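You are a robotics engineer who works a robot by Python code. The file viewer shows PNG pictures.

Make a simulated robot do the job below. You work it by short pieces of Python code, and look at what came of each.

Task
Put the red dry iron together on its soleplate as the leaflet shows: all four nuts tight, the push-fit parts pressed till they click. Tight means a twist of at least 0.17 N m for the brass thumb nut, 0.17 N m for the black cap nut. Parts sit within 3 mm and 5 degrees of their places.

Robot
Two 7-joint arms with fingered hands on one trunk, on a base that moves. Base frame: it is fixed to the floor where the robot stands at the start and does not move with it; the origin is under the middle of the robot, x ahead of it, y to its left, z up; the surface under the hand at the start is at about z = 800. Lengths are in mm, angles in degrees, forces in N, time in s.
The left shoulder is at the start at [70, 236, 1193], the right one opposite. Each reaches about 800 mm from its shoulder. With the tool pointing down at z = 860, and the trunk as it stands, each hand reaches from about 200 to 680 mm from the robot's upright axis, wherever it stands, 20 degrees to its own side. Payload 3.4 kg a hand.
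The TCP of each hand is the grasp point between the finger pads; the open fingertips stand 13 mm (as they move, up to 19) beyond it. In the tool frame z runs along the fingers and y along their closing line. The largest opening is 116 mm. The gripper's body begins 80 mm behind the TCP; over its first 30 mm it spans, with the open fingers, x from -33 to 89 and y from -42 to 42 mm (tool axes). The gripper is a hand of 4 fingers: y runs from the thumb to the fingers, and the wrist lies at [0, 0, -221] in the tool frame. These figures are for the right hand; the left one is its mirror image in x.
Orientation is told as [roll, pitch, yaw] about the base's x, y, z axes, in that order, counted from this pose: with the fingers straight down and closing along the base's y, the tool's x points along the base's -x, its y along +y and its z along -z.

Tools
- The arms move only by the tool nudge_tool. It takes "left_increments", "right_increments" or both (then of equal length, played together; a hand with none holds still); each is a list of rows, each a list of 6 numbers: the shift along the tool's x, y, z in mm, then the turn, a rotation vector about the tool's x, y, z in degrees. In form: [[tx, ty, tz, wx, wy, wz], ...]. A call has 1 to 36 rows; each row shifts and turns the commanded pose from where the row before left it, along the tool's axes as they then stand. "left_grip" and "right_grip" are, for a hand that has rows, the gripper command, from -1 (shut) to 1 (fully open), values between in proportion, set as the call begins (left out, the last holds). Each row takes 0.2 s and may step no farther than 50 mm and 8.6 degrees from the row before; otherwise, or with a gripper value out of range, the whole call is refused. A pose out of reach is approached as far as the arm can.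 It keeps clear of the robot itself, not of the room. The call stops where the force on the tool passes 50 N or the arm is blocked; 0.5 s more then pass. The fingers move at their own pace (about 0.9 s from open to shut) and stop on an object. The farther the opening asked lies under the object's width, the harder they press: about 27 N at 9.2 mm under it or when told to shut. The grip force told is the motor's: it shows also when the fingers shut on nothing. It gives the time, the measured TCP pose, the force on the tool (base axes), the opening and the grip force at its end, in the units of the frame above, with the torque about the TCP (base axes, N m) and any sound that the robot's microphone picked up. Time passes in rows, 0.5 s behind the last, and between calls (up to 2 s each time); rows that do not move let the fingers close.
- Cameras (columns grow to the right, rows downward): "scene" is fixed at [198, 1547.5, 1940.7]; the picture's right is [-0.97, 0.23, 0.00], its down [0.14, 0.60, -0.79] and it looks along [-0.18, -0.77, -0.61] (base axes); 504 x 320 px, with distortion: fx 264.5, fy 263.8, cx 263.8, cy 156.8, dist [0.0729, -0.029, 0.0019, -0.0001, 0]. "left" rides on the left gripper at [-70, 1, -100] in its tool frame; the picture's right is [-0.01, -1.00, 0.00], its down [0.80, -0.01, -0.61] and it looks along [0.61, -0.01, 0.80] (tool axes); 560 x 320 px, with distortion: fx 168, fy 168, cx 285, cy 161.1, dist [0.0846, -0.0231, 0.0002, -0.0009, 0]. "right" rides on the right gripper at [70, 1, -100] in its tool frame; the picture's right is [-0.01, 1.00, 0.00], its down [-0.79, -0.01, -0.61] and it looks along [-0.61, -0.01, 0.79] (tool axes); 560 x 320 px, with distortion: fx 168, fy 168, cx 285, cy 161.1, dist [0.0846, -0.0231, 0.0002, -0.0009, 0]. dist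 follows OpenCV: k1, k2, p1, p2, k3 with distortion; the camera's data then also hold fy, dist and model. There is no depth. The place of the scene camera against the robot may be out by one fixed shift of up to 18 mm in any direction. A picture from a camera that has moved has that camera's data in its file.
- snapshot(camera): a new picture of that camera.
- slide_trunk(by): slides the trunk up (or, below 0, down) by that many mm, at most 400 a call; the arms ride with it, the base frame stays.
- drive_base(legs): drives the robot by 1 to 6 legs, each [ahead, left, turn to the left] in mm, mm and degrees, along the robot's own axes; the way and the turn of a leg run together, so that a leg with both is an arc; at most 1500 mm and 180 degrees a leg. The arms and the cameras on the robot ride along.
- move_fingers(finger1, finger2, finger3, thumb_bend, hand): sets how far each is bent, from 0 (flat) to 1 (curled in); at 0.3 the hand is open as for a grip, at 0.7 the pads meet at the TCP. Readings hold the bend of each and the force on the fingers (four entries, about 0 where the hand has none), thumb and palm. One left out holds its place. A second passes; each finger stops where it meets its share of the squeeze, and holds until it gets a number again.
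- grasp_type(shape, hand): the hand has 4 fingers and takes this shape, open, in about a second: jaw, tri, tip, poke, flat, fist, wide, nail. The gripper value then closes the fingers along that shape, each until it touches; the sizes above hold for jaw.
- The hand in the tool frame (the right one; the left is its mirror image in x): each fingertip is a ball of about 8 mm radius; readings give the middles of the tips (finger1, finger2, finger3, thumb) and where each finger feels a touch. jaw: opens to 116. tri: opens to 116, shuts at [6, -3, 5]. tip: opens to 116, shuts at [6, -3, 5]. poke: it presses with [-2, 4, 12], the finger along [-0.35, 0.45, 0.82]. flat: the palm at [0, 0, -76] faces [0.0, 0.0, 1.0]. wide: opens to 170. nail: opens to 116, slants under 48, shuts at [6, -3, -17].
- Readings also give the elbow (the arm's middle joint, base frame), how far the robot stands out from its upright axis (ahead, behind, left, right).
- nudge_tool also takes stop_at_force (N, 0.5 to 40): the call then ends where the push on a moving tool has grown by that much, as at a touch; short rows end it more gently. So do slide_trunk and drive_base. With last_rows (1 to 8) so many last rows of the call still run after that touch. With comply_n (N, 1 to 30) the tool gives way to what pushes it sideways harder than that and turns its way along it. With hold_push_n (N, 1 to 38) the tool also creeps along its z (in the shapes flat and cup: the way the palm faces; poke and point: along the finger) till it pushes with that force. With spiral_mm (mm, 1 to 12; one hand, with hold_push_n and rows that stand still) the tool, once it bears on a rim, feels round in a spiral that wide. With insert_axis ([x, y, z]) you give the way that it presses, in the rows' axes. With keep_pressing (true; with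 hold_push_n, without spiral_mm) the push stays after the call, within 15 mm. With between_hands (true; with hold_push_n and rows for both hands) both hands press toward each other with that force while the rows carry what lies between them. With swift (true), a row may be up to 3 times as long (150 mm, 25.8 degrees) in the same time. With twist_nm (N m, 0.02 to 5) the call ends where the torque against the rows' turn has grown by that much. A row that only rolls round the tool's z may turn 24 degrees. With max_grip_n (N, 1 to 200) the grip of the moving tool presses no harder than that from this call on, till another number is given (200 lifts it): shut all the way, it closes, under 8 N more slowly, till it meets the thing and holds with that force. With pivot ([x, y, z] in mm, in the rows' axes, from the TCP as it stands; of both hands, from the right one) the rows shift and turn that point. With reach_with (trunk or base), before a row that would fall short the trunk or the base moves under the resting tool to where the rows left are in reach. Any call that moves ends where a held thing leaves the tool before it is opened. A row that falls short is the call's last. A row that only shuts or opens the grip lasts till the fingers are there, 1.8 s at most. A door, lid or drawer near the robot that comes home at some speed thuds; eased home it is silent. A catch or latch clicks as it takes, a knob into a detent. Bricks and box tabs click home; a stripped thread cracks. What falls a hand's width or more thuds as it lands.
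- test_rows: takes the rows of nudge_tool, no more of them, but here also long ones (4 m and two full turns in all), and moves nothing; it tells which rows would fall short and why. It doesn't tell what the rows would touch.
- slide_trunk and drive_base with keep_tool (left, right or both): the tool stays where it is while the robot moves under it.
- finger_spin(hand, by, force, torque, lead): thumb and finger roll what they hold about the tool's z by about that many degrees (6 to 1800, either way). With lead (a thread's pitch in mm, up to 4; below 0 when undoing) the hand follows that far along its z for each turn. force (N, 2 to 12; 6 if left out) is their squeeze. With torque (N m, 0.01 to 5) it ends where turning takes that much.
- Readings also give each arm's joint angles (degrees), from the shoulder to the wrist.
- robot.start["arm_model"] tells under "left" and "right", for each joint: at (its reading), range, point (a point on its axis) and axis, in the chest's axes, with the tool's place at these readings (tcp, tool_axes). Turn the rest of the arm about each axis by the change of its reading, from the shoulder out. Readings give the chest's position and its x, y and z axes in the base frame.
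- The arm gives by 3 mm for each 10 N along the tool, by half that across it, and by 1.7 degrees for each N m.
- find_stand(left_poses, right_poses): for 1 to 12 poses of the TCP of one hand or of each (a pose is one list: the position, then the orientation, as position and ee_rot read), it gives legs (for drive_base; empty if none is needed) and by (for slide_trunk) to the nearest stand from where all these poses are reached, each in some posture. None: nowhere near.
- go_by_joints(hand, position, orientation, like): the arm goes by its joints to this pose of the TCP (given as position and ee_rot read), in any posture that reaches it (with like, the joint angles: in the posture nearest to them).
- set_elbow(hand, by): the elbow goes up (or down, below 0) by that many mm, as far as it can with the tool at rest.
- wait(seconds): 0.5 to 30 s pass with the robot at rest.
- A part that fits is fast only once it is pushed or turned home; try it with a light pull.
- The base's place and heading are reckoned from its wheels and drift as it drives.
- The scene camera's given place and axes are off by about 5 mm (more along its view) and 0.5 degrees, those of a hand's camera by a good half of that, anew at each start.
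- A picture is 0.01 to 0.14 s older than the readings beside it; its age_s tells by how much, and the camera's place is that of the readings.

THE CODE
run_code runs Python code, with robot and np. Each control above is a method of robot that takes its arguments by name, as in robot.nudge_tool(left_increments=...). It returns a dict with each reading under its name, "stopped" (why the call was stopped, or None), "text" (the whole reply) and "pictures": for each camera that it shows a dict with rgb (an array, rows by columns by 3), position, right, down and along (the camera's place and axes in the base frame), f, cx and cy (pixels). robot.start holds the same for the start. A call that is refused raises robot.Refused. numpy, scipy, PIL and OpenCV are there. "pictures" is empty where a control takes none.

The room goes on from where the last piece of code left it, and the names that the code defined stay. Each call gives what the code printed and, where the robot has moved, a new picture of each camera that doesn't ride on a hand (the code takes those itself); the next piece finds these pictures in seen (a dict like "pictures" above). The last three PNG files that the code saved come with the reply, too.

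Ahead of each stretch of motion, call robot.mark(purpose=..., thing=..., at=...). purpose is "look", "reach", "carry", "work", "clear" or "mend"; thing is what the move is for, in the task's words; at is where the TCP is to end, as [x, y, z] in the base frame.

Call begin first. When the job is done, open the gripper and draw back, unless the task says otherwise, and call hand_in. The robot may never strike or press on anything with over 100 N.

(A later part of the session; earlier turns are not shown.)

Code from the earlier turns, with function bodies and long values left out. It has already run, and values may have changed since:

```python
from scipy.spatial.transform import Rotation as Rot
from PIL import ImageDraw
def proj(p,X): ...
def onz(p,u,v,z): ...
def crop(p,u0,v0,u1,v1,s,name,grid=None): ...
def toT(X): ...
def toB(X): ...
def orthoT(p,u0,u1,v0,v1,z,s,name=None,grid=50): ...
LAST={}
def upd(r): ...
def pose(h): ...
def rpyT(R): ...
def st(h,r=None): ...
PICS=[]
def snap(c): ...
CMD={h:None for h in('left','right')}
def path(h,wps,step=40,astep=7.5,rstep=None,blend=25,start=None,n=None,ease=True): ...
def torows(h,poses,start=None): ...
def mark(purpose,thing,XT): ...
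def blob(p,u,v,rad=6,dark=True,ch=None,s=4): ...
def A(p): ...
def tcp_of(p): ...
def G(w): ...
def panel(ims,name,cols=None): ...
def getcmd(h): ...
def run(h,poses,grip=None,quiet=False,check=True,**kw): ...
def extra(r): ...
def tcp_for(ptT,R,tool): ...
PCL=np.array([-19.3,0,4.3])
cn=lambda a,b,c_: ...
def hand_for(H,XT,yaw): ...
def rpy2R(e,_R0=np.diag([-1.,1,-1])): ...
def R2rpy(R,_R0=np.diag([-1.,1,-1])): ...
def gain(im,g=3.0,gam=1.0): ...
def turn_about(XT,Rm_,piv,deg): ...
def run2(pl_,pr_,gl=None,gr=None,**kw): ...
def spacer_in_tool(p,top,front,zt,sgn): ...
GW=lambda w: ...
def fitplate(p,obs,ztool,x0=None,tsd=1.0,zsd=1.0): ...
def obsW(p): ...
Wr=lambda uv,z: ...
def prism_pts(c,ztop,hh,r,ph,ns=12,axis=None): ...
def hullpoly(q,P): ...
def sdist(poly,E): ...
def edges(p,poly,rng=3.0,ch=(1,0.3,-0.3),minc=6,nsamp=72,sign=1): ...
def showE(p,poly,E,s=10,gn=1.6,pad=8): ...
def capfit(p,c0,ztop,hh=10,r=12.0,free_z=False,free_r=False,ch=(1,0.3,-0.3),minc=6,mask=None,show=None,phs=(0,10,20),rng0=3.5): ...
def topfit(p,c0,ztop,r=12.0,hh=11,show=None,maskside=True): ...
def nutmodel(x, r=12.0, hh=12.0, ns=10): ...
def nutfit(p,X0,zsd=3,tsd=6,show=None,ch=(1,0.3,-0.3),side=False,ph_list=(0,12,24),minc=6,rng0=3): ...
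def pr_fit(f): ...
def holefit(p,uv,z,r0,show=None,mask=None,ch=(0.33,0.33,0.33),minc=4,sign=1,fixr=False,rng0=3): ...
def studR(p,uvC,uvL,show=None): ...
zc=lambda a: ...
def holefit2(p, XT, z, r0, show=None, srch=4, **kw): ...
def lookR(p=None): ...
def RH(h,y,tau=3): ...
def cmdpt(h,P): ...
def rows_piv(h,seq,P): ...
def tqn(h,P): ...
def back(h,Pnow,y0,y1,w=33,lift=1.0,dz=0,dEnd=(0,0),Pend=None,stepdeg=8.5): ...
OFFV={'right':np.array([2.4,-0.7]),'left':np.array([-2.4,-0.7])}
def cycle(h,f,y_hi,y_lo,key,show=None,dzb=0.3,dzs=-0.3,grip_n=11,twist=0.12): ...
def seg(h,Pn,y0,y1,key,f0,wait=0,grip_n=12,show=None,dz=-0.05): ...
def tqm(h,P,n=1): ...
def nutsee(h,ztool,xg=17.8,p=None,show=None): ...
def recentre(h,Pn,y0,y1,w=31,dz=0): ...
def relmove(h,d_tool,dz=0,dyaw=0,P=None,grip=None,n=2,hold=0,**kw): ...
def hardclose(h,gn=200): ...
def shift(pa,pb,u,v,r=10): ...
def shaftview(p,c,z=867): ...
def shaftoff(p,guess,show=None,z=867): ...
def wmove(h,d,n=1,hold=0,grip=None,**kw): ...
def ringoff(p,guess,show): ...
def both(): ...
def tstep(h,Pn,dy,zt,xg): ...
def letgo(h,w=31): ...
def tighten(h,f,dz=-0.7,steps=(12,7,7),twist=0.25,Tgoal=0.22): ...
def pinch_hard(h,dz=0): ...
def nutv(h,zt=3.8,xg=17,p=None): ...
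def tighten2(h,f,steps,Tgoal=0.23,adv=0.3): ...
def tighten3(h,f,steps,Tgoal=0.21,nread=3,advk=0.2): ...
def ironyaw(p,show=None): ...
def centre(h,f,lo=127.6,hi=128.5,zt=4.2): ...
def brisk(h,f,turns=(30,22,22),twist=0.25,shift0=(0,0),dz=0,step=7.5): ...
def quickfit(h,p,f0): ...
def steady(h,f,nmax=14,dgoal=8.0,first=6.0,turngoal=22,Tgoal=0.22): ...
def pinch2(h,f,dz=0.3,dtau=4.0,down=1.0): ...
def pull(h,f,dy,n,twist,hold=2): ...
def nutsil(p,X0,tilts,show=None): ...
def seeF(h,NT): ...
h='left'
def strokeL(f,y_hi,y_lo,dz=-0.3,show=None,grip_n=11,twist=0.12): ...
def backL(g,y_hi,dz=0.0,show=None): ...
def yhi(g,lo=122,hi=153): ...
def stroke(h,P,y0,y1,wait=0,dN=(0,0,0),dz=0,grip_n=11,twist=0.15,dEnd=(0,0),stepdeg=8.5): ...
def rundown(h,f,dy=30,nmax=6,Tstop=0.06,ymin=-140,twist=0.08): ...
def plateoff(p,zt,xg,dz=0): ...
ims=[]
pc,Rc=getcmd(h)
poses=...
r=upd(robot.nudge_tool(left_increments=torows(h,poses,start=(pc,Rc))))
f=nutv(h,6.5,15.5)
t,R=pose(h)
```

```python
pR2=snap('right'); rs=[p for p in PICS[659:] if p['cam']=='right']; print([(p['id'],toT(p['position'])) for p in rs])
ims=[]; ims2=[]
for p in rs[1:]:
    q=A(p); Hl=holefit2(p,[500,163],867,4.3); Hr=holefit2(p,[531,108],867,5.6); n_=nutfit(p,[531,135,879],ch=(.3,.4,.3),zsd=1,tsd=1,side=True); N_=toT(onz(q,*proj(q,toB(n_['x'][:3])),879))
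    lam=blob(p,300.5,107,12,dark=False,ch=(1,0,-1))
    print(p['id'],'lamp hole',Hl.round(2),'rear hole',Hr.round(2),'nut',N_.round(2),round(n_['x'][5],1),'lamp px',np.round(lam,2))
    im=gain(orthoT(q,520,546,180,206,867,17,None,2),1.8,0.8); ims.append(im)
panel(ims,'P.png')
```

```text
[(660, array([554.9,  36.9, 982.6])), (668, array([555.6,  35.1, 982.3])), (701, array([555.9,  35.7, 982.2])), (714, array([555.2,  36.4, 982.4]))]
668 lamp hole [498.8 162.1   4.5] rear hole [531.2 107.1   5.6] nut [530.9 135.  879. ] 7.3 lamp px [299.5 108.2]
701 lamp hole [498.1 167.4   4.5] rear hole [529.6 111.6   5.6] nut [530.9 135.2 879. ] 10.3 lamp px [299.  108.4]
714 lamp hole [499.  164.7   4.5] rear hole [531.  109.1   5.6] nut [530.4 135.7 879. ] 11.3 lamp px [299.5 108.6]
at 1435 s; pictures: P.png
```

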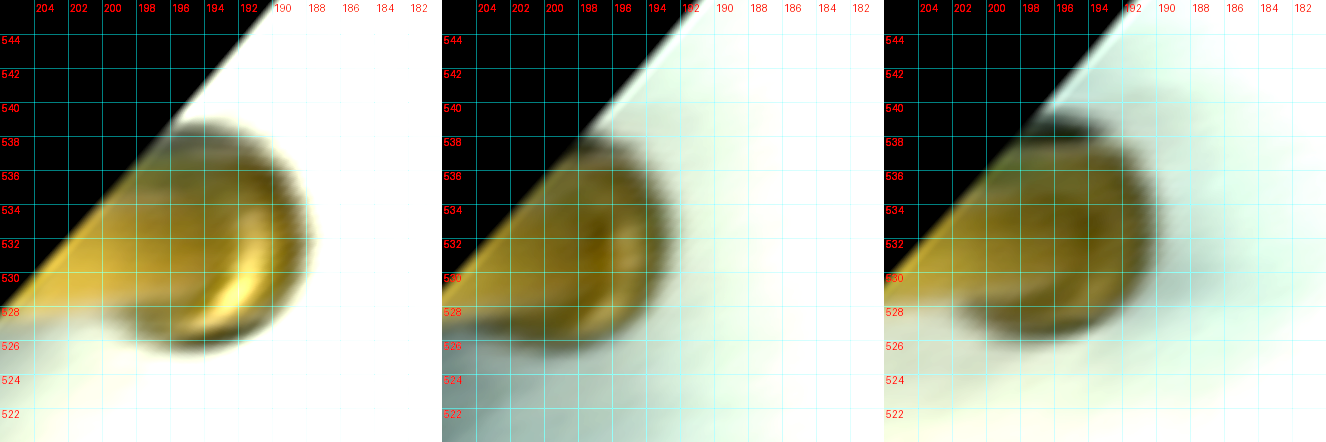

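```python
ims=[];ims2=[]
rs=[PICS[663] if PICS[663]['cam']=='right' else PICS[662]]+rs[1:]
for p in rs:
    q=A(p); Hr=holefit2(p,[531,109],867,5.6); Hl=holefit2(p,Hr[:2]+[-32,55.5],867,4.3); best=None
    for dv in (-1.5,0,1.5):
        sh=[]; n_=nutfit(p,[Hr[0]+0.3,Hr[1]+26.5+dv,879],ch=(.3,.4,.3),zsd=1,tsd=1,side=True,show=sh)
        if best is None or n_['score']<best[0]['score']: best=(n_,sh)
    n_=best[0]; ims+=best[1]; N_=toT(onz(q,*proj(q,toB(n_['x'][:3])),879))
    print(p['id'],'lamp-nut',(Hl[:2]-N_[:2]).round(2),'rear-nut',(Hr[:2]-N_[:2]).round(2),'nut',N_.round(2),n_['x'].round(1),'lamp-rear',(Hl[:2]-Hr[:2]).round(2))
    ims2.append(crop(p,0,35,200,145,2.25,None,None))
panel(ims+ims2,'P.png',cols=len(rs))
```

```text
Traceback (most recent call last):
  File "code334", line 9, in holefit2
    return holefit(p,proj(q,toB(best[1])),z,r0,show,rng0=2,**kw)
  File "code331", line 5, in holefit
    E,W=edges(p,mk(x),rng=rng0 if it<1 else 1.8,ch=ch,minc=minc,nsamp=48,sign=sign)
                ~~^^^
  File "code331", line 3, in <lambda>
    mk=lambda x:hullpoly(q,circ([c[0]+x[0],c[1]+x[1],z],r0+(0 if fixr else x[2]),25)[:-1])
                ~~~~~~~~^^^^^^^^^^^^^^^^^^^^^^^^^^^^^^^^^^^^^^^^^^^^^^^^^^^^^^^^^^^^^^^^^^
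  File "code318", line 8, in hullpoly
    w=proj(q,toB(P)); H=ConvexHull(w); return w[H.vertices]
                        ~~~~~~~~~~^^^
ValueError: Points cannot contain NaN
at 1435 s; pictures: none, as the robot has not moved
```

```python
ims=[];ims2=[]
rs=[p for p in PICS[659:] if p['cam']=='right']
for p in rs:
    q=A(p); Hr=holefit2(p,[531,109],867,5.6); Hl=holefit2(p,Hr[:2]+[-32,55.5],867,4.3); best=None
    for dv in (-1.5,0,1.5):
        sh=[]; n_=nutfit(p,[Hr[0]+0.3,Hr[1]+26.5+dv,879],ch=(.3,.4,.3),zsd=1,tsd=1,side=True,show=sh)
        if best is None or n_['score']<best[0]['score']: best=(n_,sh)
    n_=best[0]; ims+=best[1]; N_=toT(onz(q,*proj(q,toB(n_['x'][:3])),879))
    print(p['id'],'lamp-nut',(Hl[:2]-N_[:2]).round(2),'rear-nut',(Hr[:2]-N_[:2]).round(2),'nut',N_.round(2),n_['x'].round(1),'lamp-rear',(Hl[:2]-Hr[:2]).round(2))
    ims2.append(crop(p,0,35,200,145,2.25,None,None))
panel(ims+ims2,'P.png',cols=len(rs))
```

```text
660 lamp-nut [-31.8  28.6] rear-nut [  0.4 -26.2] nut [529.9 134.8 879. ] [530.4 132.8 881.1  -0.3  -1.3   6.7] lamp-rear [-32.2  54.8]
668 lamp-nut [-32.1  28.5] rear-nut [  0.3 -26.5] nut [530.9 133.7 879. ] [531.3 131.8 880.8  -0.5  -0.4   7.4] lamp-rear [-32.4  55. ]
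701 lamp-nut [-32.1  29.2] rear-nut [ -0.6 -26.6] nut [530.2 138.2 879. ] [530.8 135.7 881.5  -0.2  -0.7  11. ] lamp-rear [-31.5  55.8]
714 lamp-nut [-31.3  29. ] rear-nut [  0.6 -26.6] nut [530.4 135.7 879. ] [530.9 133.2 881.5  -0.3  -0.6  11.3] lamp-rear [-32.   55.5]
at 1435 s; pictures: P.png
```

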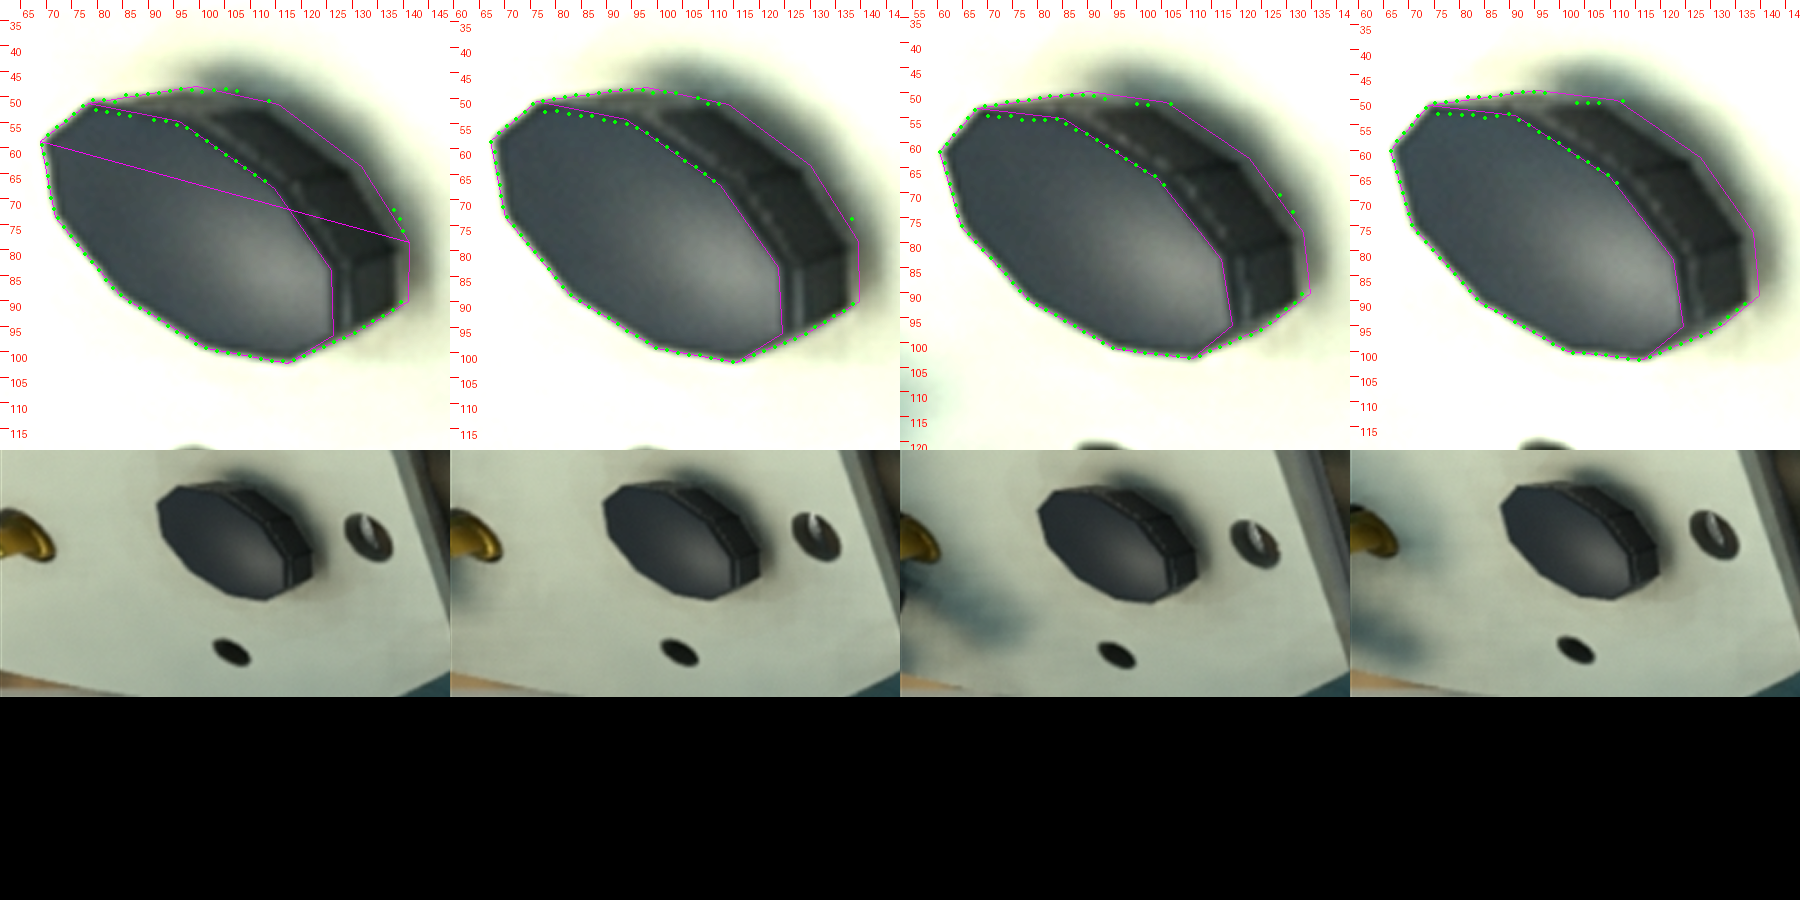

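```python
ims=[]
for p in PICS[648:]:
    if p['cam'] not in('left','right'): continue
    q=A(p); uv=proj(q,toB([531,135,879]))
    if np.isnan(uv).any() or not(25<uv[0]<535 and 25<uv[1]<150): continue
    if p['cam']=='left' and not (-30<rpyT(tcp_of(p)[1])[2]<0 or rpyT(tcp_of(p)[1])[2]<-100): continue
    best=None
    for du in (-2,0,2):
      for dv in (-3,0,3):
        try:
            sh=[]; n_=nutfit(p,[531+du,135+dv,879],ch=(.3,.4,.3),zsd=1,tsd=1,side=True,show=sh)
        except Exception: continue
        if best is None or n_['score']<best[0]['score']: best=(n_,sh)
    if best is None: continue
    n_=best[0]; print(p['id'],p['cam'],n_['x'].round(1),n_['cost'],n_['n']); im=best[1][0].resize((300,300)); ImageDraw.Draw(im).text((2,285),str(p['id']),fill=(255,0,0)); ims.append(im)
panel(ims,'P.png',cols=6)
```

```text
648 right [528.9 134.  877.8   1.5  -0.4   6.8] 0.034 80
649 right [528.5 133.  878.7   0.3   0.8   7.5] 0.035 78
650 right [528.9 132.9 879.3   1.2   0.2   7.1] 0.032 72
651 right [529.2 133.7 878.4   0.4   0.6   7.7] 0.032 80
652 right [528.1 133.  879.7  -0.1   0.4   7.7] 0.034 73
654 right [530.9 135.8 877.7   0.4  -0.5   6.4] 0.017 102
658 right [530.9 135.8 877.6   0.3  -0.4   6.5] 0.016 101
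660 right [530.4 132.8 881.1  -0.3  -1.3   6.7] 0.026 84
668 right [531.3 131.8 880.9  -0.5  -0.4   7.1] 0.024 84
681 left [533.4 133.1 880.9  -7.8   2.   11.5] 0.046 84
701 right [530.8 135.7 881.5  -0.2  -0.7  11. ] 0.03 85
714 right [530.9 133.3 881.5  -0.3  -0.6  11.3] 0.023 81
at 1435 s; pictures: P.png
```

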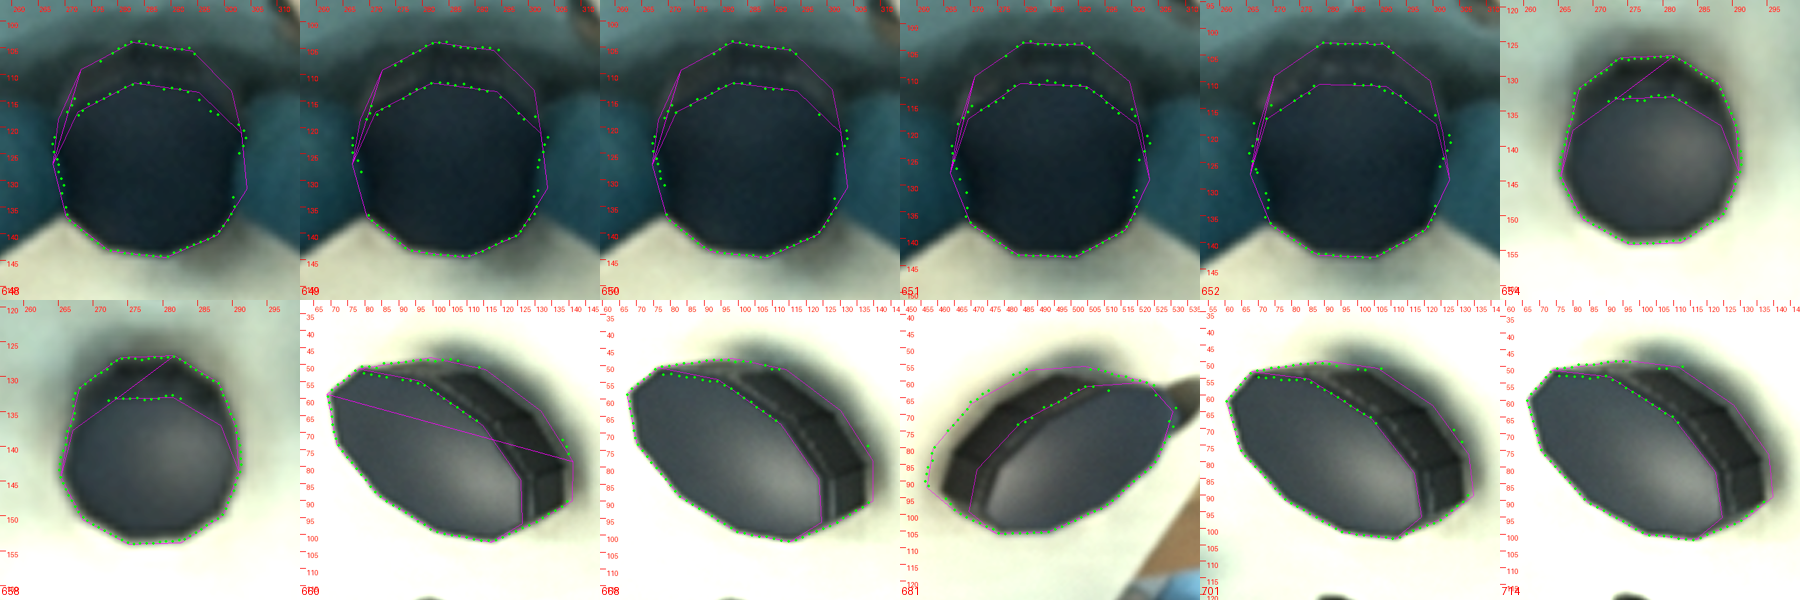

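```python
q=A(f['p']); Hf=holefit2(f['p'],[536.5,276],867,5.5); t,R=pose(h); print(Hf,LAST['left_fingertips'])
Hk=R.T@(toB([Hf[0],Hf[1],876.0])-t)+np.r_[OFFV[h],0]; TH=np.array([-18.6,-25.0,5.0]); print('hole in tool',Hk)
pc,Rc=getcmd(h); tgt=pc+Rc@Hk; tgt[2]=879.0
R3=Rc@Rot.from_euler('x',-5,degrees=True).as_matrix(); Rm=Rc@Rot.from_euler('x',-2.5,degrees=True).as_matrix()
a0=pc+Rc@TH; print(toT(a0),toT(tgt))
poses=[((a0*0.6+tgt*0.4)+toB([0,1.5,0.5])-Rm@TH,Rm),((a0*0.2+tgt*0.8)+toB([0,1,0.3])-R3@TH,R3),(tgt-R3@TH,R3)]
mark('mend','white plate',toT(poses[-1][0]))
r=upd(robot.nudge_tool(left_increments=torows(h,poses,start=(pc,Rc)))); CMD[h]=None; st(h); extra(r)
pL=snap(h); t,R=pose(h); print([toT(t+R@np.array(x)) for x in LAST['left_fingertips']]); crop(pL,235,65,365,185,7,'c.png',5)
Hl=holefit2(pL,[501,163],867,4.3); print(Hl)
```

```text
[536.2 274.7   5.5] [[-18.6, 25.6, 5.4], [19.3, 25.7, 4.7], [19.3, -25.3, 3.7], [-18.5, -24.7, 5.2]]
hole in tool [-34.5 -18.2   6.8]
[552.  269.6 878.5] [536.5 276.5 879. ]
left t 1435.8 T [530.7 245.8 889.6] rpyT [  4.9   7.  132.6] F [-0.4 -0.3  0. ] Tq [-0.01, -0.03, 0.04] w 34.2 ff 0.1 [0.0, 0.0, 0.1, 0.1, 0.1, 0.0] q [42.0, 34.0, -79.0, 126.0, -133.0, 88.0, 127.0] stopped None
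[array([499.4, 241.5, 884.2]), array([524.7, 213.9, 889.5]), array([562.5, 248. , 886.1]), array([536.7, 275. , 880.1])]
[500.6 157.8   5.2]
at 1436 s; pictures: scene, c.png
```

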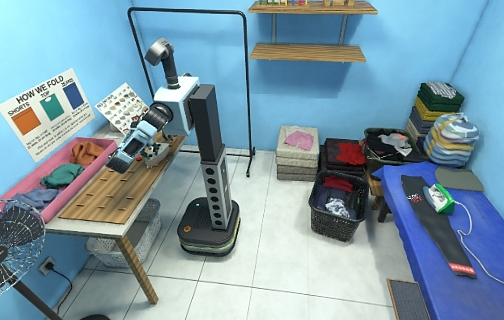

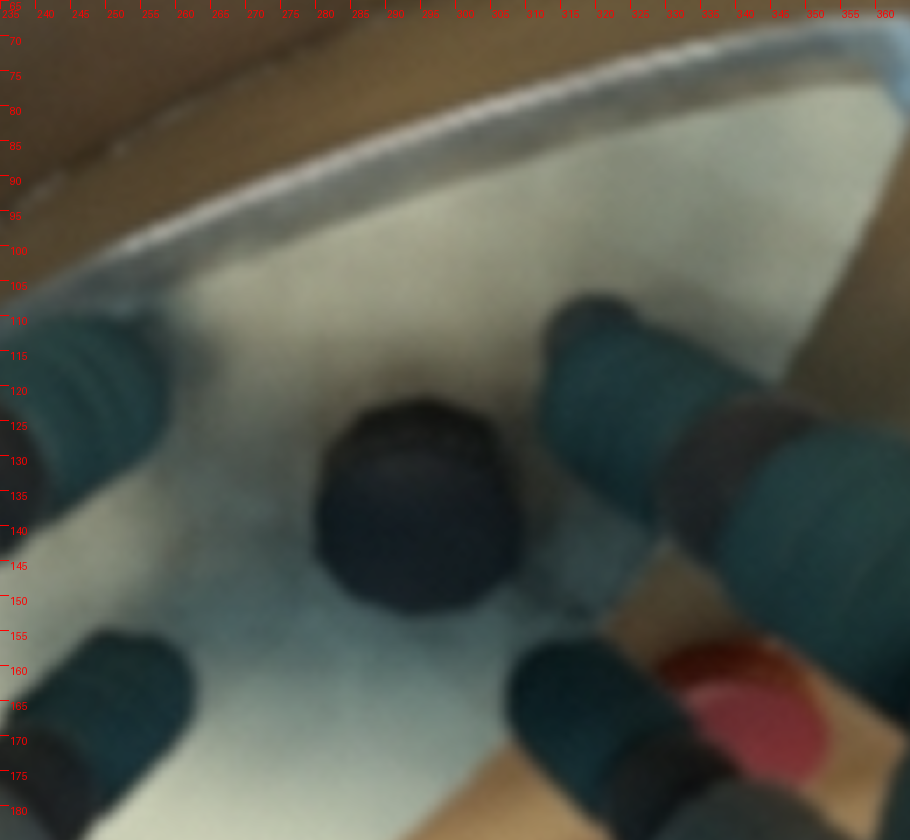

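```python
r=wmove(h,[0,0,-5.5],n=4,stop_at_force=3.0); t,R=pose(h); print(toT(t+R@TH),LAST['left_touch'])
r=wmove(h,[-5.0,-0.8,-0.4],n=5,stop_at_force=7.0); t,R=pose(h); print(toT(t+R@TH),LAST['left_touch'],LAST['left_fingertips'])
pL=snap(h); crop(pL,235,65,365,185,7,'c.png',5)
pR3=snap('right'); q=A(pR3); Hr=holefit2(pR3,[531,109],867,5.6); Hl=holefit2(pR3,Hr[:2]+[-32,55.5],867,4.3); print(Hr,Hl,Hl-Hr)
```

```text
left t 1437.0 T [530.7 245.5 885. ] rpyT [  4.8   6.9 132.8] F [0.7 0.9 6.4] Tq [0.16, -0.12, -0.03] w 34.4 ff 0.0 [0.1, 0.0, 0.0, 0.0, 0.9, 0.1] q [42.0, 34.0, -80.0, 125.0, -133.0, 88.0, 127.0] stopped None
[536.7 275.1 875.7] [None, None, None, [-18.3, -26.8, 13.3]]
left t 1438.7 T [525.5 246.2 884.6] rpyT [  4.8   6.9 132.8] F [ 1.5 -1.2  3.8] Tq [0.13, -0.07, 0.01] w 33.7 ff 0.0 [0.0, 0.0, 0.0, 0.0, 0.0, 0.0] q [41.0, 34.0, -80.0, 126.0, -134.0, 88.0, 128.0] stopped None
[531.5 275.8 875.3] [None, None, None, [-18.3, -26.8, 13.3]] [[-18.6, 25.6, 5.4], [19.3, 25.7, 4.7], [19.3, -25.3, 3.7], [-18.0, -23.9, 5.6]]
[530.  109.8   5.6] [497.4 164.9   4.5] [-32.7  55.1  -1.2]
at 1439 s; pictures: scene, c.png
```

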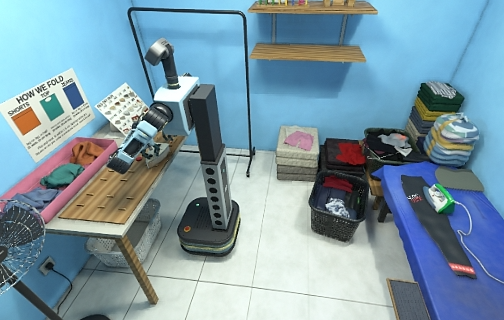

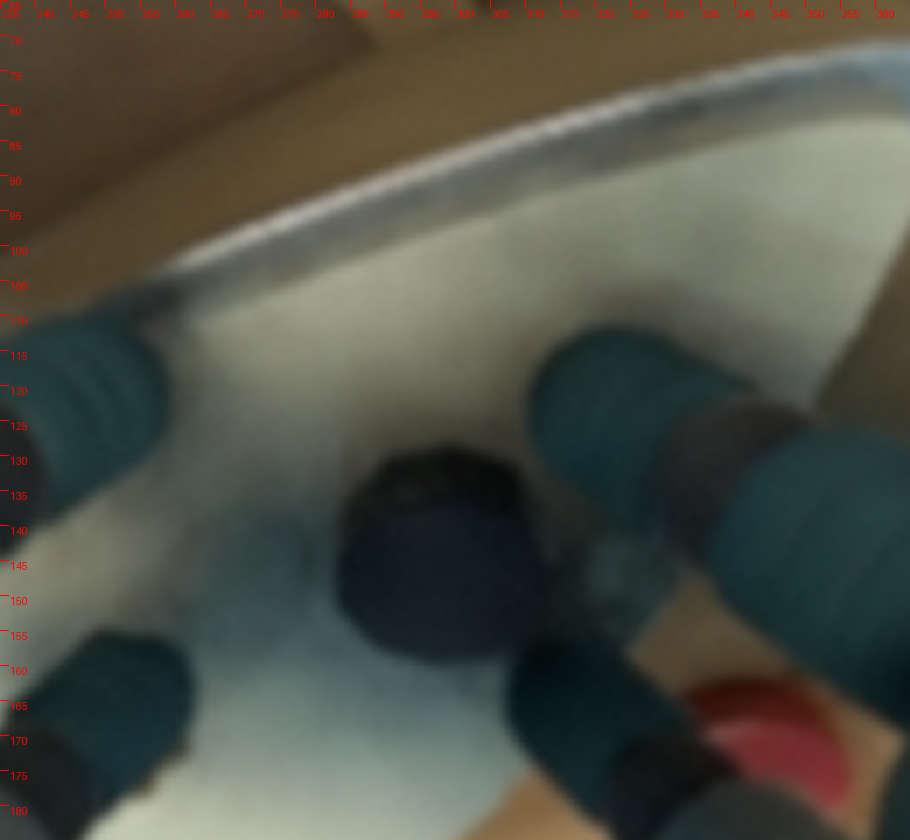

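```python
r=wmove(h,[-3.0,-0.5,-1.0],n=3,stop_at_force=6.0); t,R=pose(h); print(toT(t+R@TH),LAST['left_touch'],LAST['left_fingertips'])
pL=snap(h); crop(pL,235,65,365,185,7,'c.png',5)
pR3=snap('right'); q=A(pR3); Hr=holefit2(pR3,[531,109],867,5.6); Hl=holefit2(pR3,Hr[:2]+[-32,55.5],867,4.3); print(Hr,Hl,Hl-Hr,blob(pR3,300.5,107,12,dark=False,ch=(1,0,-1)))
```

```text
left t 1442.2 T [522.5 244.7 883.1] rpyT [  4.6   6.9 132.6] F [1.1 0.2 6.9] Tq [0.28, -0.09, -0.03] w 34.8 ff 0.0 [0.0, 0.1, 0.0, 0.0, 0.6, 0.0] q [41.0, 34.0, -80.0, 126.0, -134.0, 88.0, 128.0] stopped None
[528.6 274.2 873.9] [None, None, None, [-21.5, -28.9, 10.3]] [[-18.6, 25.6, 5.4], [19.3, 25.7, 4.7], [19.3, -25.3, 3.7], [-17.7, -25.0, 5.5]]
[531.4 109.4   5.6] [498.2 164.    4.5] [-33.2  54.7  -1.1] (299.4320462737974, 108.49505673205046)
at 1443 s; pictures: scene, c.png
```

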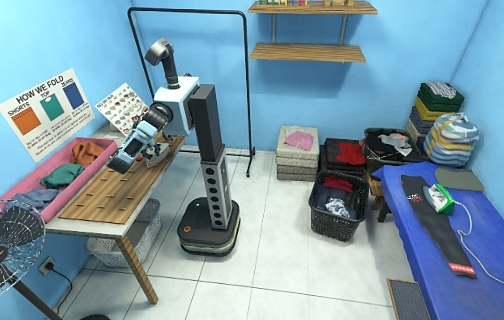

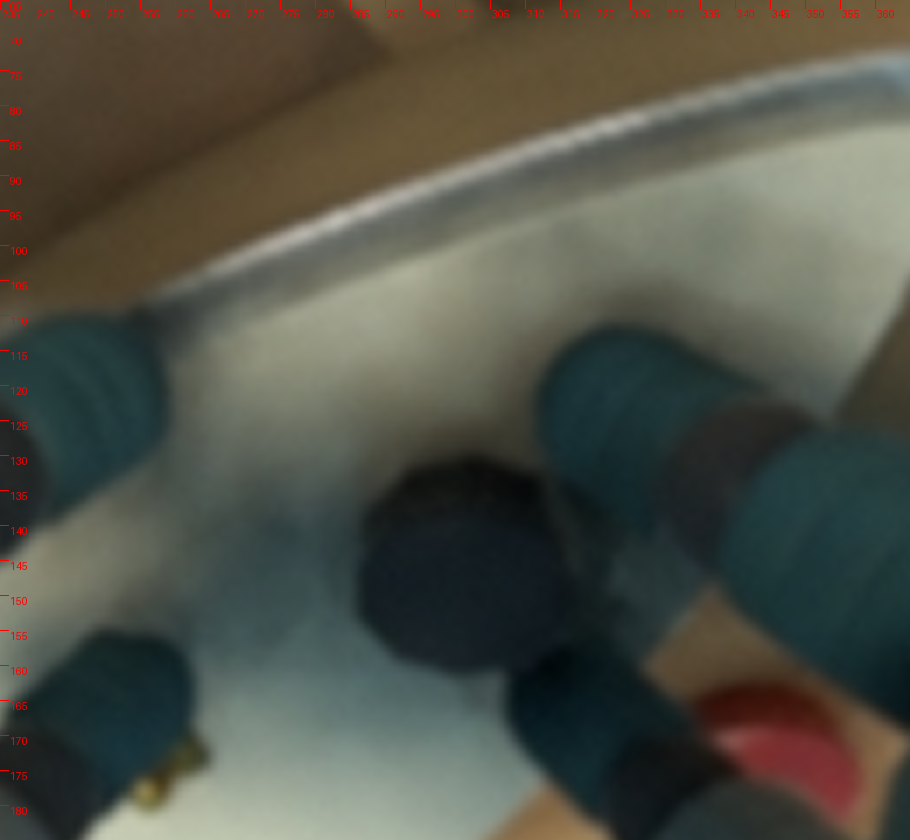

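```python
pc,Rc=getcmd(h); a0=pc+Rc@TH; poses=[]
for k in range(1,5):
    Rn_=Rot.from_euler('z',6*k/4,degrees=True).as_matrix()@Rc; poses.append((a0+toB([-3.5*k/4,-0.6*k/4,-0.3*k/4])-Rn_@TH,Rn_))
r=upd(robot.nudge_tool(left_increments=torows(h,poses,start=(pc,Rc)),stop_at_force=6.0)); CMD[h]=None; st(h); extra(r)
t,R=pose(h); print(toT(t+R@TH),LAST['left_touch'],LAST['left_fingertips'])
pL=snap(h); crop(pL,235,65,365,185,7,'c.png',5)
pR3=snap('right'); q=A(pR3); Hr=holefit2(pR3,[531,109],867,5.6); Hl=holefit2(pR3,Hr[:2]+[-32,55.5],867,4.3); print(Hr,Hl,Hl-Hr,blob(pR3,300.5,107,12,dark=False,ch=(1,0,-1)))
```

```text
left t 1446.0 T [523.7 244.6 883.2] rpyT [  4.6   7.  138.3] F [ 3.1 -1.1 10.6] Tq [0.35, -0.17, -0.14] w 35.4 ff 0.1 [0.0, 0.1, 0.0, 0.0, 2.7, 0.0] q [40.0, 34.0, -80.0, 126.0, -136.0, 89.0, 133.0] stopped None
[526.9 274.6 874. ] [None, None, None, [-22.2, -29.0, 11.7]] [[-18.6, 25.6, 5.4], [19.3, 25.7, 4.7], [19.3, -25.3, 3.7], [-18.3, -26.8, 4.4]]
[531.3 109.2   5.6] [498.2 163.8   4.5] [-33.1  54.7  -1.1] (299.15027480076566, 108.69327445624464)
at 1446 s; pictures: scene, c.png
```

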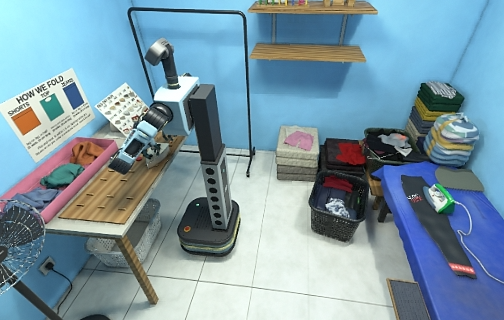

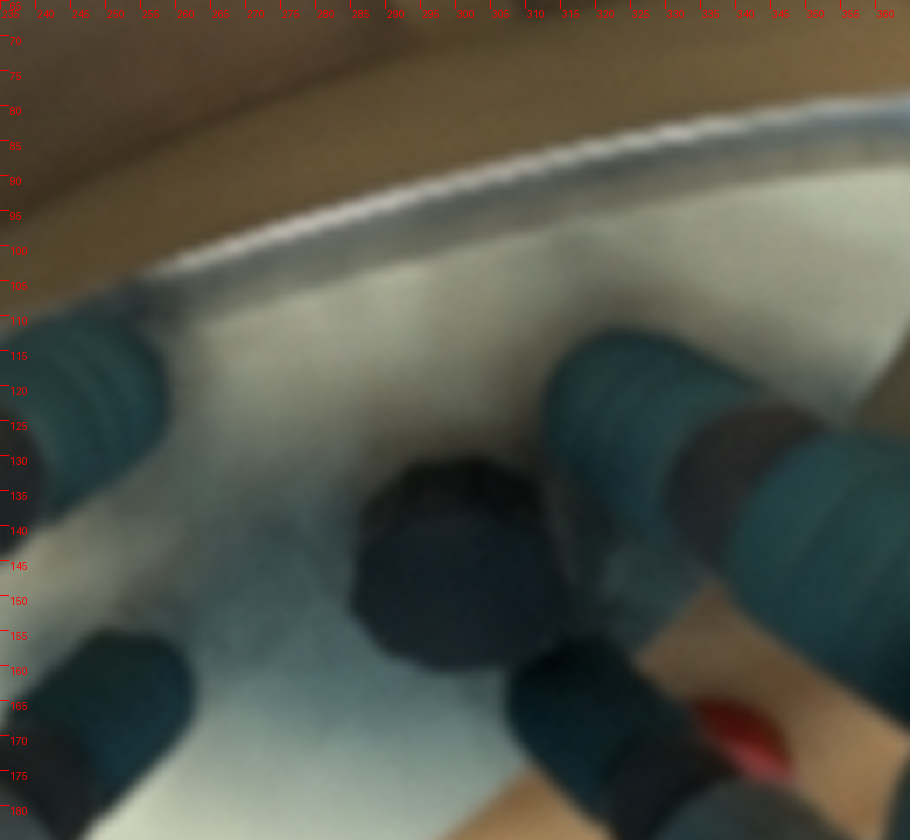

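```python
t,R=pose(h); pc,Rc=getcmd(h)
r=upd(robot.nudge_tool(left_increments=torows(h,[(pc+toB([1.5,0,4]),Rc),(pc+toB([2,0,10]),Rc)],start=(pc,Rc)))); CMD[h]=None
PVL=np.array([-17.9,0.8,4.3])
W=[(tcp_for([524,250,897],RH(h,130,7),PVL),RH(h,130,7),15),(tcp_for([532,193,903],RH(h,100,7),PVL),RH(h,100,7),25)]
mark('mend','blue thermostat',W[-1][0])
r=run(h,path(h,W),grip=G(1),max_grip_n=6)
pL=snap(h); crop(pL,225,10,345,150,7,'c.png',10); print(LAST['left_fingertips'])
q=A(pL); ims=[]
Hf=holefit2(pL,[533,275],867,5.5,ims); best=None
for du in (-2,0,2):
    sh=[]; n_=nutfit(pL,[Hf[0]+du,Hf[1]-24.8,879],ch=(.3,.4,.3),zsd=1,tsd=1,side=True,show=sh)
    if best is None or n_['score']<best[0]['score']: best=(n_,sh)
n_=best[0]; ims+=best[1]; N_=toT(onz(q,*proj(q,toB(n_['x'][:3])),879.15)); print(Hf,N_,n_['x'].round(1),'hole-nut',Hf[:2]-N_[:2])
ringoff(pL,[532.5,194],ims); panel(ims,'P.png')
```

```text
left t 1451.5 T [534.3 178.3 911.4] rpyT [ 0.3  7.  99.9] F [ 0.7 -0.6 -0.7] Tq [-0.01, -0.0, -0.02] w 7.2 ff 0.1 [0.1, 0.1, 0.0, 0.0, 0.1, 0.1] q [51.0, 18.0, -84.0, 116.0, -128.0, 92.0, 103.0] stopped None
[[-19.1, 4.0, 5.5], [19.5, 6.5, 5.4], [18.4, -7.9, 4.7], [-19.1, -18.5, 5.4]]
Traceback (most recent call last):
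  File "code334", line 9, in holefit2
    return holefit(p,proj(q,toB(best[1])),z,r0,show,rng0=2,**kw)
  File "code331", line 7, in holefit
    x=least_squares(lambda x:np.r_[sdist(mk(x),E),0.01*x[2]],x,loss='cauchy',f_scale=0.3,bounds=([-6,-6,-r0*0.5],[6,6,r0*0.5])).x
      ~~~~~~~~~~~~~^^^^^^^^^^^^^^^^^^^^^^^^^^^^^^^^^^^^^^^^^^^^^^^^^^^^^^^^^^^^^^^^^^^^^^^^^^^^^^^^^^^^^^^^^^^^^^^^^^^^^^^^^^^^
  File "code331", line 7, in <lambda>
    x=least_squares(lambda x:np.r_[sdist(mk(x),E),0.01*x[2]],x,loss='cauchy',f_scale=0.3,bounds=([-6,-6,-r0*0.5],[6,6,r0*0.5])).x
                                   ~~~~~^^^^^^^^^
  File "code318", line 11, in sdist
    return np.max(((E[:,None,:]-a[None])*n[None]).sum(2),1)
                    ~^^^^^^^^^^
IndexError: too many indices for array: array is 1-dimensional, but 2 were indexed
at 1452 s; pictures: scene, c.png
```

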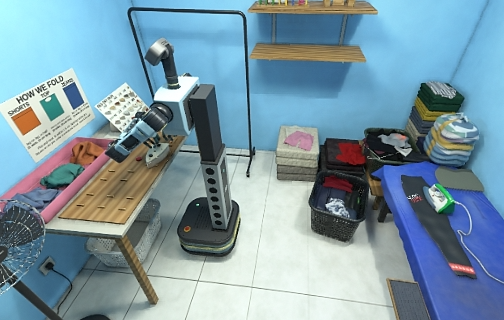

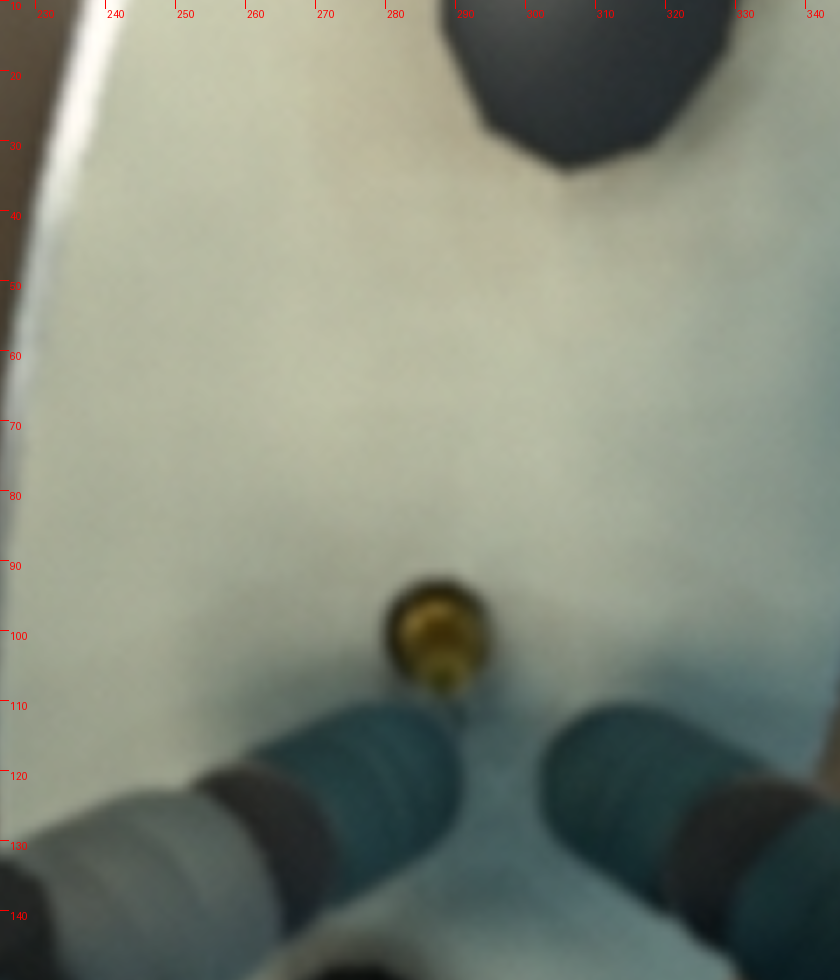

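```python
ims=[]; off=ringoff(pL,toT(onz(q,287.5,100.3,867))[:2],ims); panel(ims,'P.png')
Hs=holefit2(pL,toT(onz(q,287.5,100.3,867))[:2],867,6.7); print(Hs,[toT(onz(q,288.3,105.5,z)) for z in (875,876.5,878)])
t,R=pose(h); print(toT(t+R@PVL), LAST['left_grip_width'])
```

```text
hole [533.4 192.5   6.7] shaft off 0.3 -0.7
[533.4 192.5   6.7] [array([534. , 192.5, 875. ]), array([533.8, 193.2, 876.5]), array([533.7, 193.9, 878. ])]
[530.5 195.2 905. ] 7.2
at 1452 s; pictures: P.png
```

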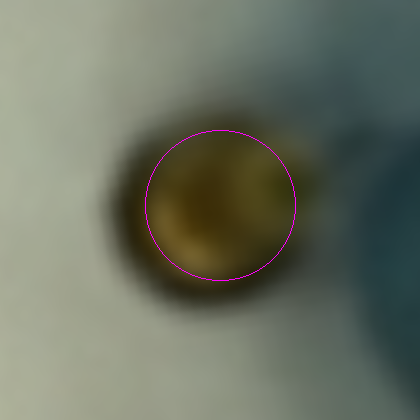

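```python
SH=np.array([533.8,192.5])
mark('mend','blue thermostat',tcp_for([SH[0],SH[1],890],RH(h,100,7),PVL))
t,R=pose(h); d=np.r_[SH,890]-toT(t+R@PVL); r=wmove(h,d,n=3,hold=2,grip=G(0.5),max_grip_n=200)
pL=snap(h); crop(pL,245,80,325,150,10,'c.png',5); print(LAST['left_fingertips']); q=A(pL); t,R=pose(h); print(toT(t+R@PVL))
```

```text
left t 1452.9 T [537.1 173.7 894.8] rpyT [  0.4   7.1 100. ] F [-0.1 -0.3 -0.1] Tq [-0.0, 0.01, 0.0] w 0.0 ff 26.9 [0.0, 0.0, 0.1, 0.0, 0.0, 0.0] q [50.0, 18.0, -85.0, 114.0, -129.0, 90.0, 102.0] stopped None
[[-19.5, 3.4, 3.4], [19.0, 4.7, 4.9], [19.3, -4.5, 4.9], [-19.2, -5.9, 4.0]]
[533.3 190.6 888.3]
at 1453 s; pictures: scene, c.png
```

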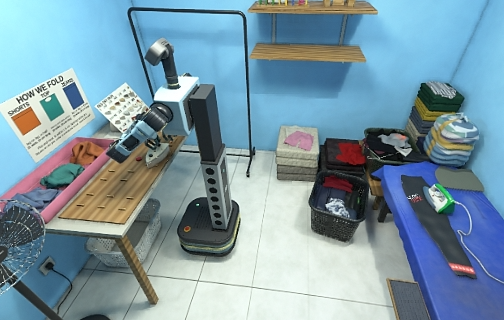

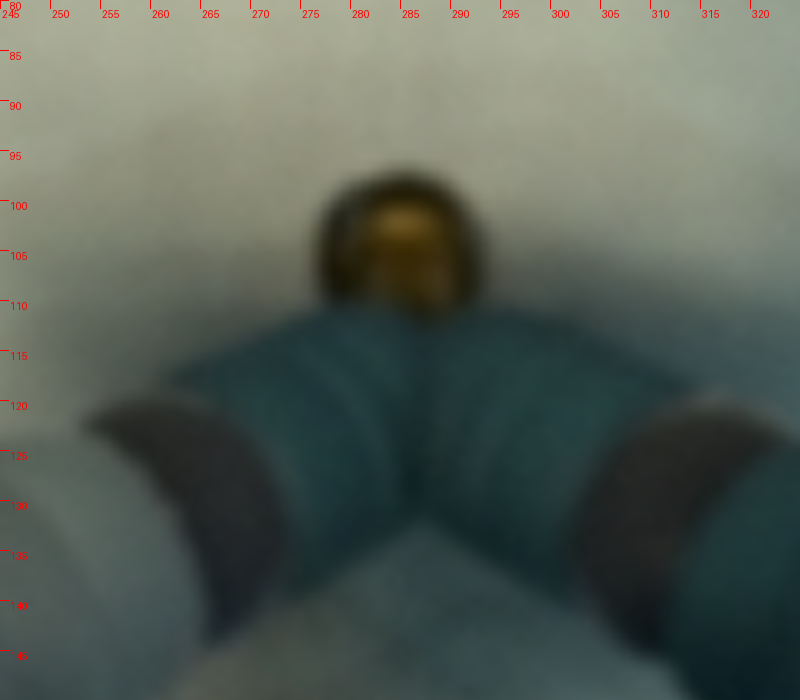

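```python
Hs=holefit(pL,(285.2,105.5),867,6.7,mask=lambda E:E[:,1]<109,fixr=True); S_=Hs[:2]+[0.4,-0.2]; Pc=toT(t+R@[-18.0,-0.45,3.7]); print(Hs,S_,Pc)
e=S_-Pc[:2]; print(e); assert np.hypot(*e)<3.5
pc,Rc=getcmd(h); print(toT(pc-t))
mark('mend','blue thermostat',toT(t)+[e[0],e[1],-6])
poses=[(pc+toB([e[0]*0.8,e[1]*0.8,-0.8]),Rc)]+[(pc+toB([e[0]*0.8,e[1]*0.8,-z]),Rc) for z in (2,3.5,5)]
r=upd(robot.nudge_tool(left_increments=torows(h,poses,start=(pc,Rc)),stop_at_force=3)); CMD[h]=None; st(h); extra(r); print(LAST['left_touch'])
pL=snap(h); crop(pL,245,80,325,150,10,'c.png',5)
```

```text
[533.6 191.7   6.7] [534.  191.5] [534.5 190.9 888.9]
[-0.5  0.6]
[1.1 1.8 0.1]
left t 1454.1 T [537.  174.  891.4] rpyT [  0.4   7.  100. ] F [0.3 0.4 1.9] Tq [0.02, 0.02, 0.01] w 0.0 ff 27.0 [0.0, 0.0, 0.0, 0.0, 0.1, 0.0] q [50.0, 18.0, -86.0, 113.0, -130.0, 90.0, 101.0] stopped None
[None, None, None, [-22.2, -29.0, 11.7]]
at 1454 s; pictures: scene, c.png
```

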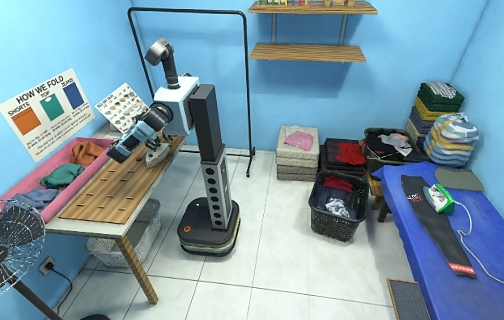

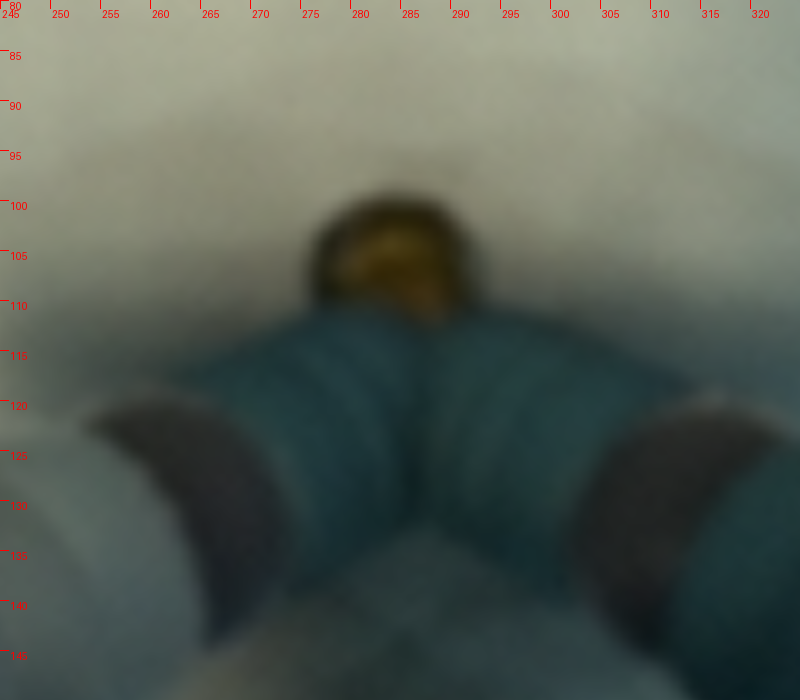

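```python
r=wmove(h,[0,0,-6.0],n=5,stop_at_force=16); print(LAST['left_touch'])
pL=snap(h); crop(pL,245,80,325,150,10,'c.png',5)
```

```text
left t 1455.4 T [536.2 175.3 889. ] rpyT [ 0.2  6.7 99.9] F [-3.8 -0.1 16.6] Tq [0.26, 0.14, 0.07] w 0.0 ff 26.7 [0.0, 0.0, 0.1, 0.0, 0.0, 0.1] q [50.0, 18.0, -86.0, 113.0, -130.0, 90.0, 101.0] stopped None
  | heard: snap
[None, None, None, [-22.2, -29.0, 11.7]]
at 1455 s; pictures: scene, c.png
```

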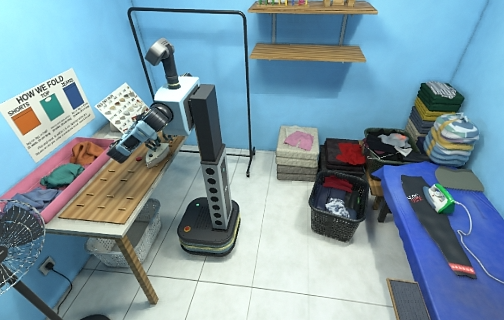

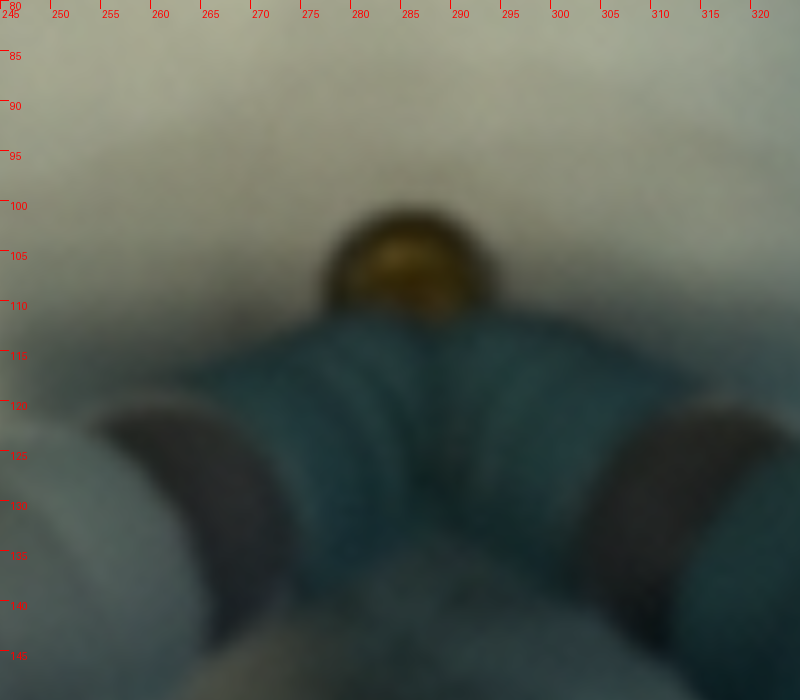

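```python
pc,Rc=getcmd(h)
mark('clear','blue thermostat',toT(pc)+[0,0,16])
r=upd(robot.nudge_tool(left_increments=torows(h,[(pc+toB([-0.6,0,5]),Rc),(pc+toB([-0.8,0,11]),Rc),(pc+toB([-0.8,1,17]),Rc)],start=(pc,Rc)))); CMD[h]=None; st(h); extra(r)
pL=snap(h); ims=[]; ringoff(pL,[533.5,192],ims) if False else None
PVn=np.array([-16.0,0.8,4.3])
W=[(tcp_for([533.7,225,897],RH(h,116,7),PVn),RH(h,116,7),25),(tcp_for([533.7,250.8,890],RH(h,133.3,7),PVn),RH(h,133.3,7),20)]
mark('reach','front black cap nut',W[-1][0])
r=run(h,path(h,W),grip=G(36))
f=nutv(h,16,14.5); plateoff(f['p'],16,14.5,0.15); t,R=pose(h); print(toT(t+R@PCL),cmdpt(h,PCL),f['x'][:3]); crop(f['p'],215,65,335,185,7,'c.png',5)
```

```text
left t 1456.7 T [537.2 175.5 902.3] rpyT [  0.2   7.1 100. ] F [-0.3 -0.   0.6] Tq [0.03, 0.01, 0.01] w 0.0 ff 26.7 [0.0, 0.0, 0.1, 0.1, 0.0, 0.1] q [51.0, 18.0, -85.0, 115.0, -129.0, 91.0, 102.0] stopped None
left t 1458.5 T [543.9 241.  896. ] rpyT [  0.    6.8 133.4] F [ 0.5 -0.4  1.1] Tq [0.01, -0.01, -0.02] w 34.1 ff 0.1 [0.1, 0.0, 0.0, 0.1, 0.1, 0.0] q [44.0, 30.0, -81.0, 124.0, -136.0, 93.0, 130.0] stopped None
   nut tool [-13.1, 1.2, 18.5] tilt [-0.4, -2.0] phase 25.1 rel 35.6 0.017 69
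   px [285.  120.1]
727 yaw 134 hole-nut [-1.5 25. ] r 5.55 0.017 69
[531.1 254.6 889.4] [531.6 255.3 888.2] [536.3 248.1 877.1]
at 1458 s; pictures: scene, c.png
```

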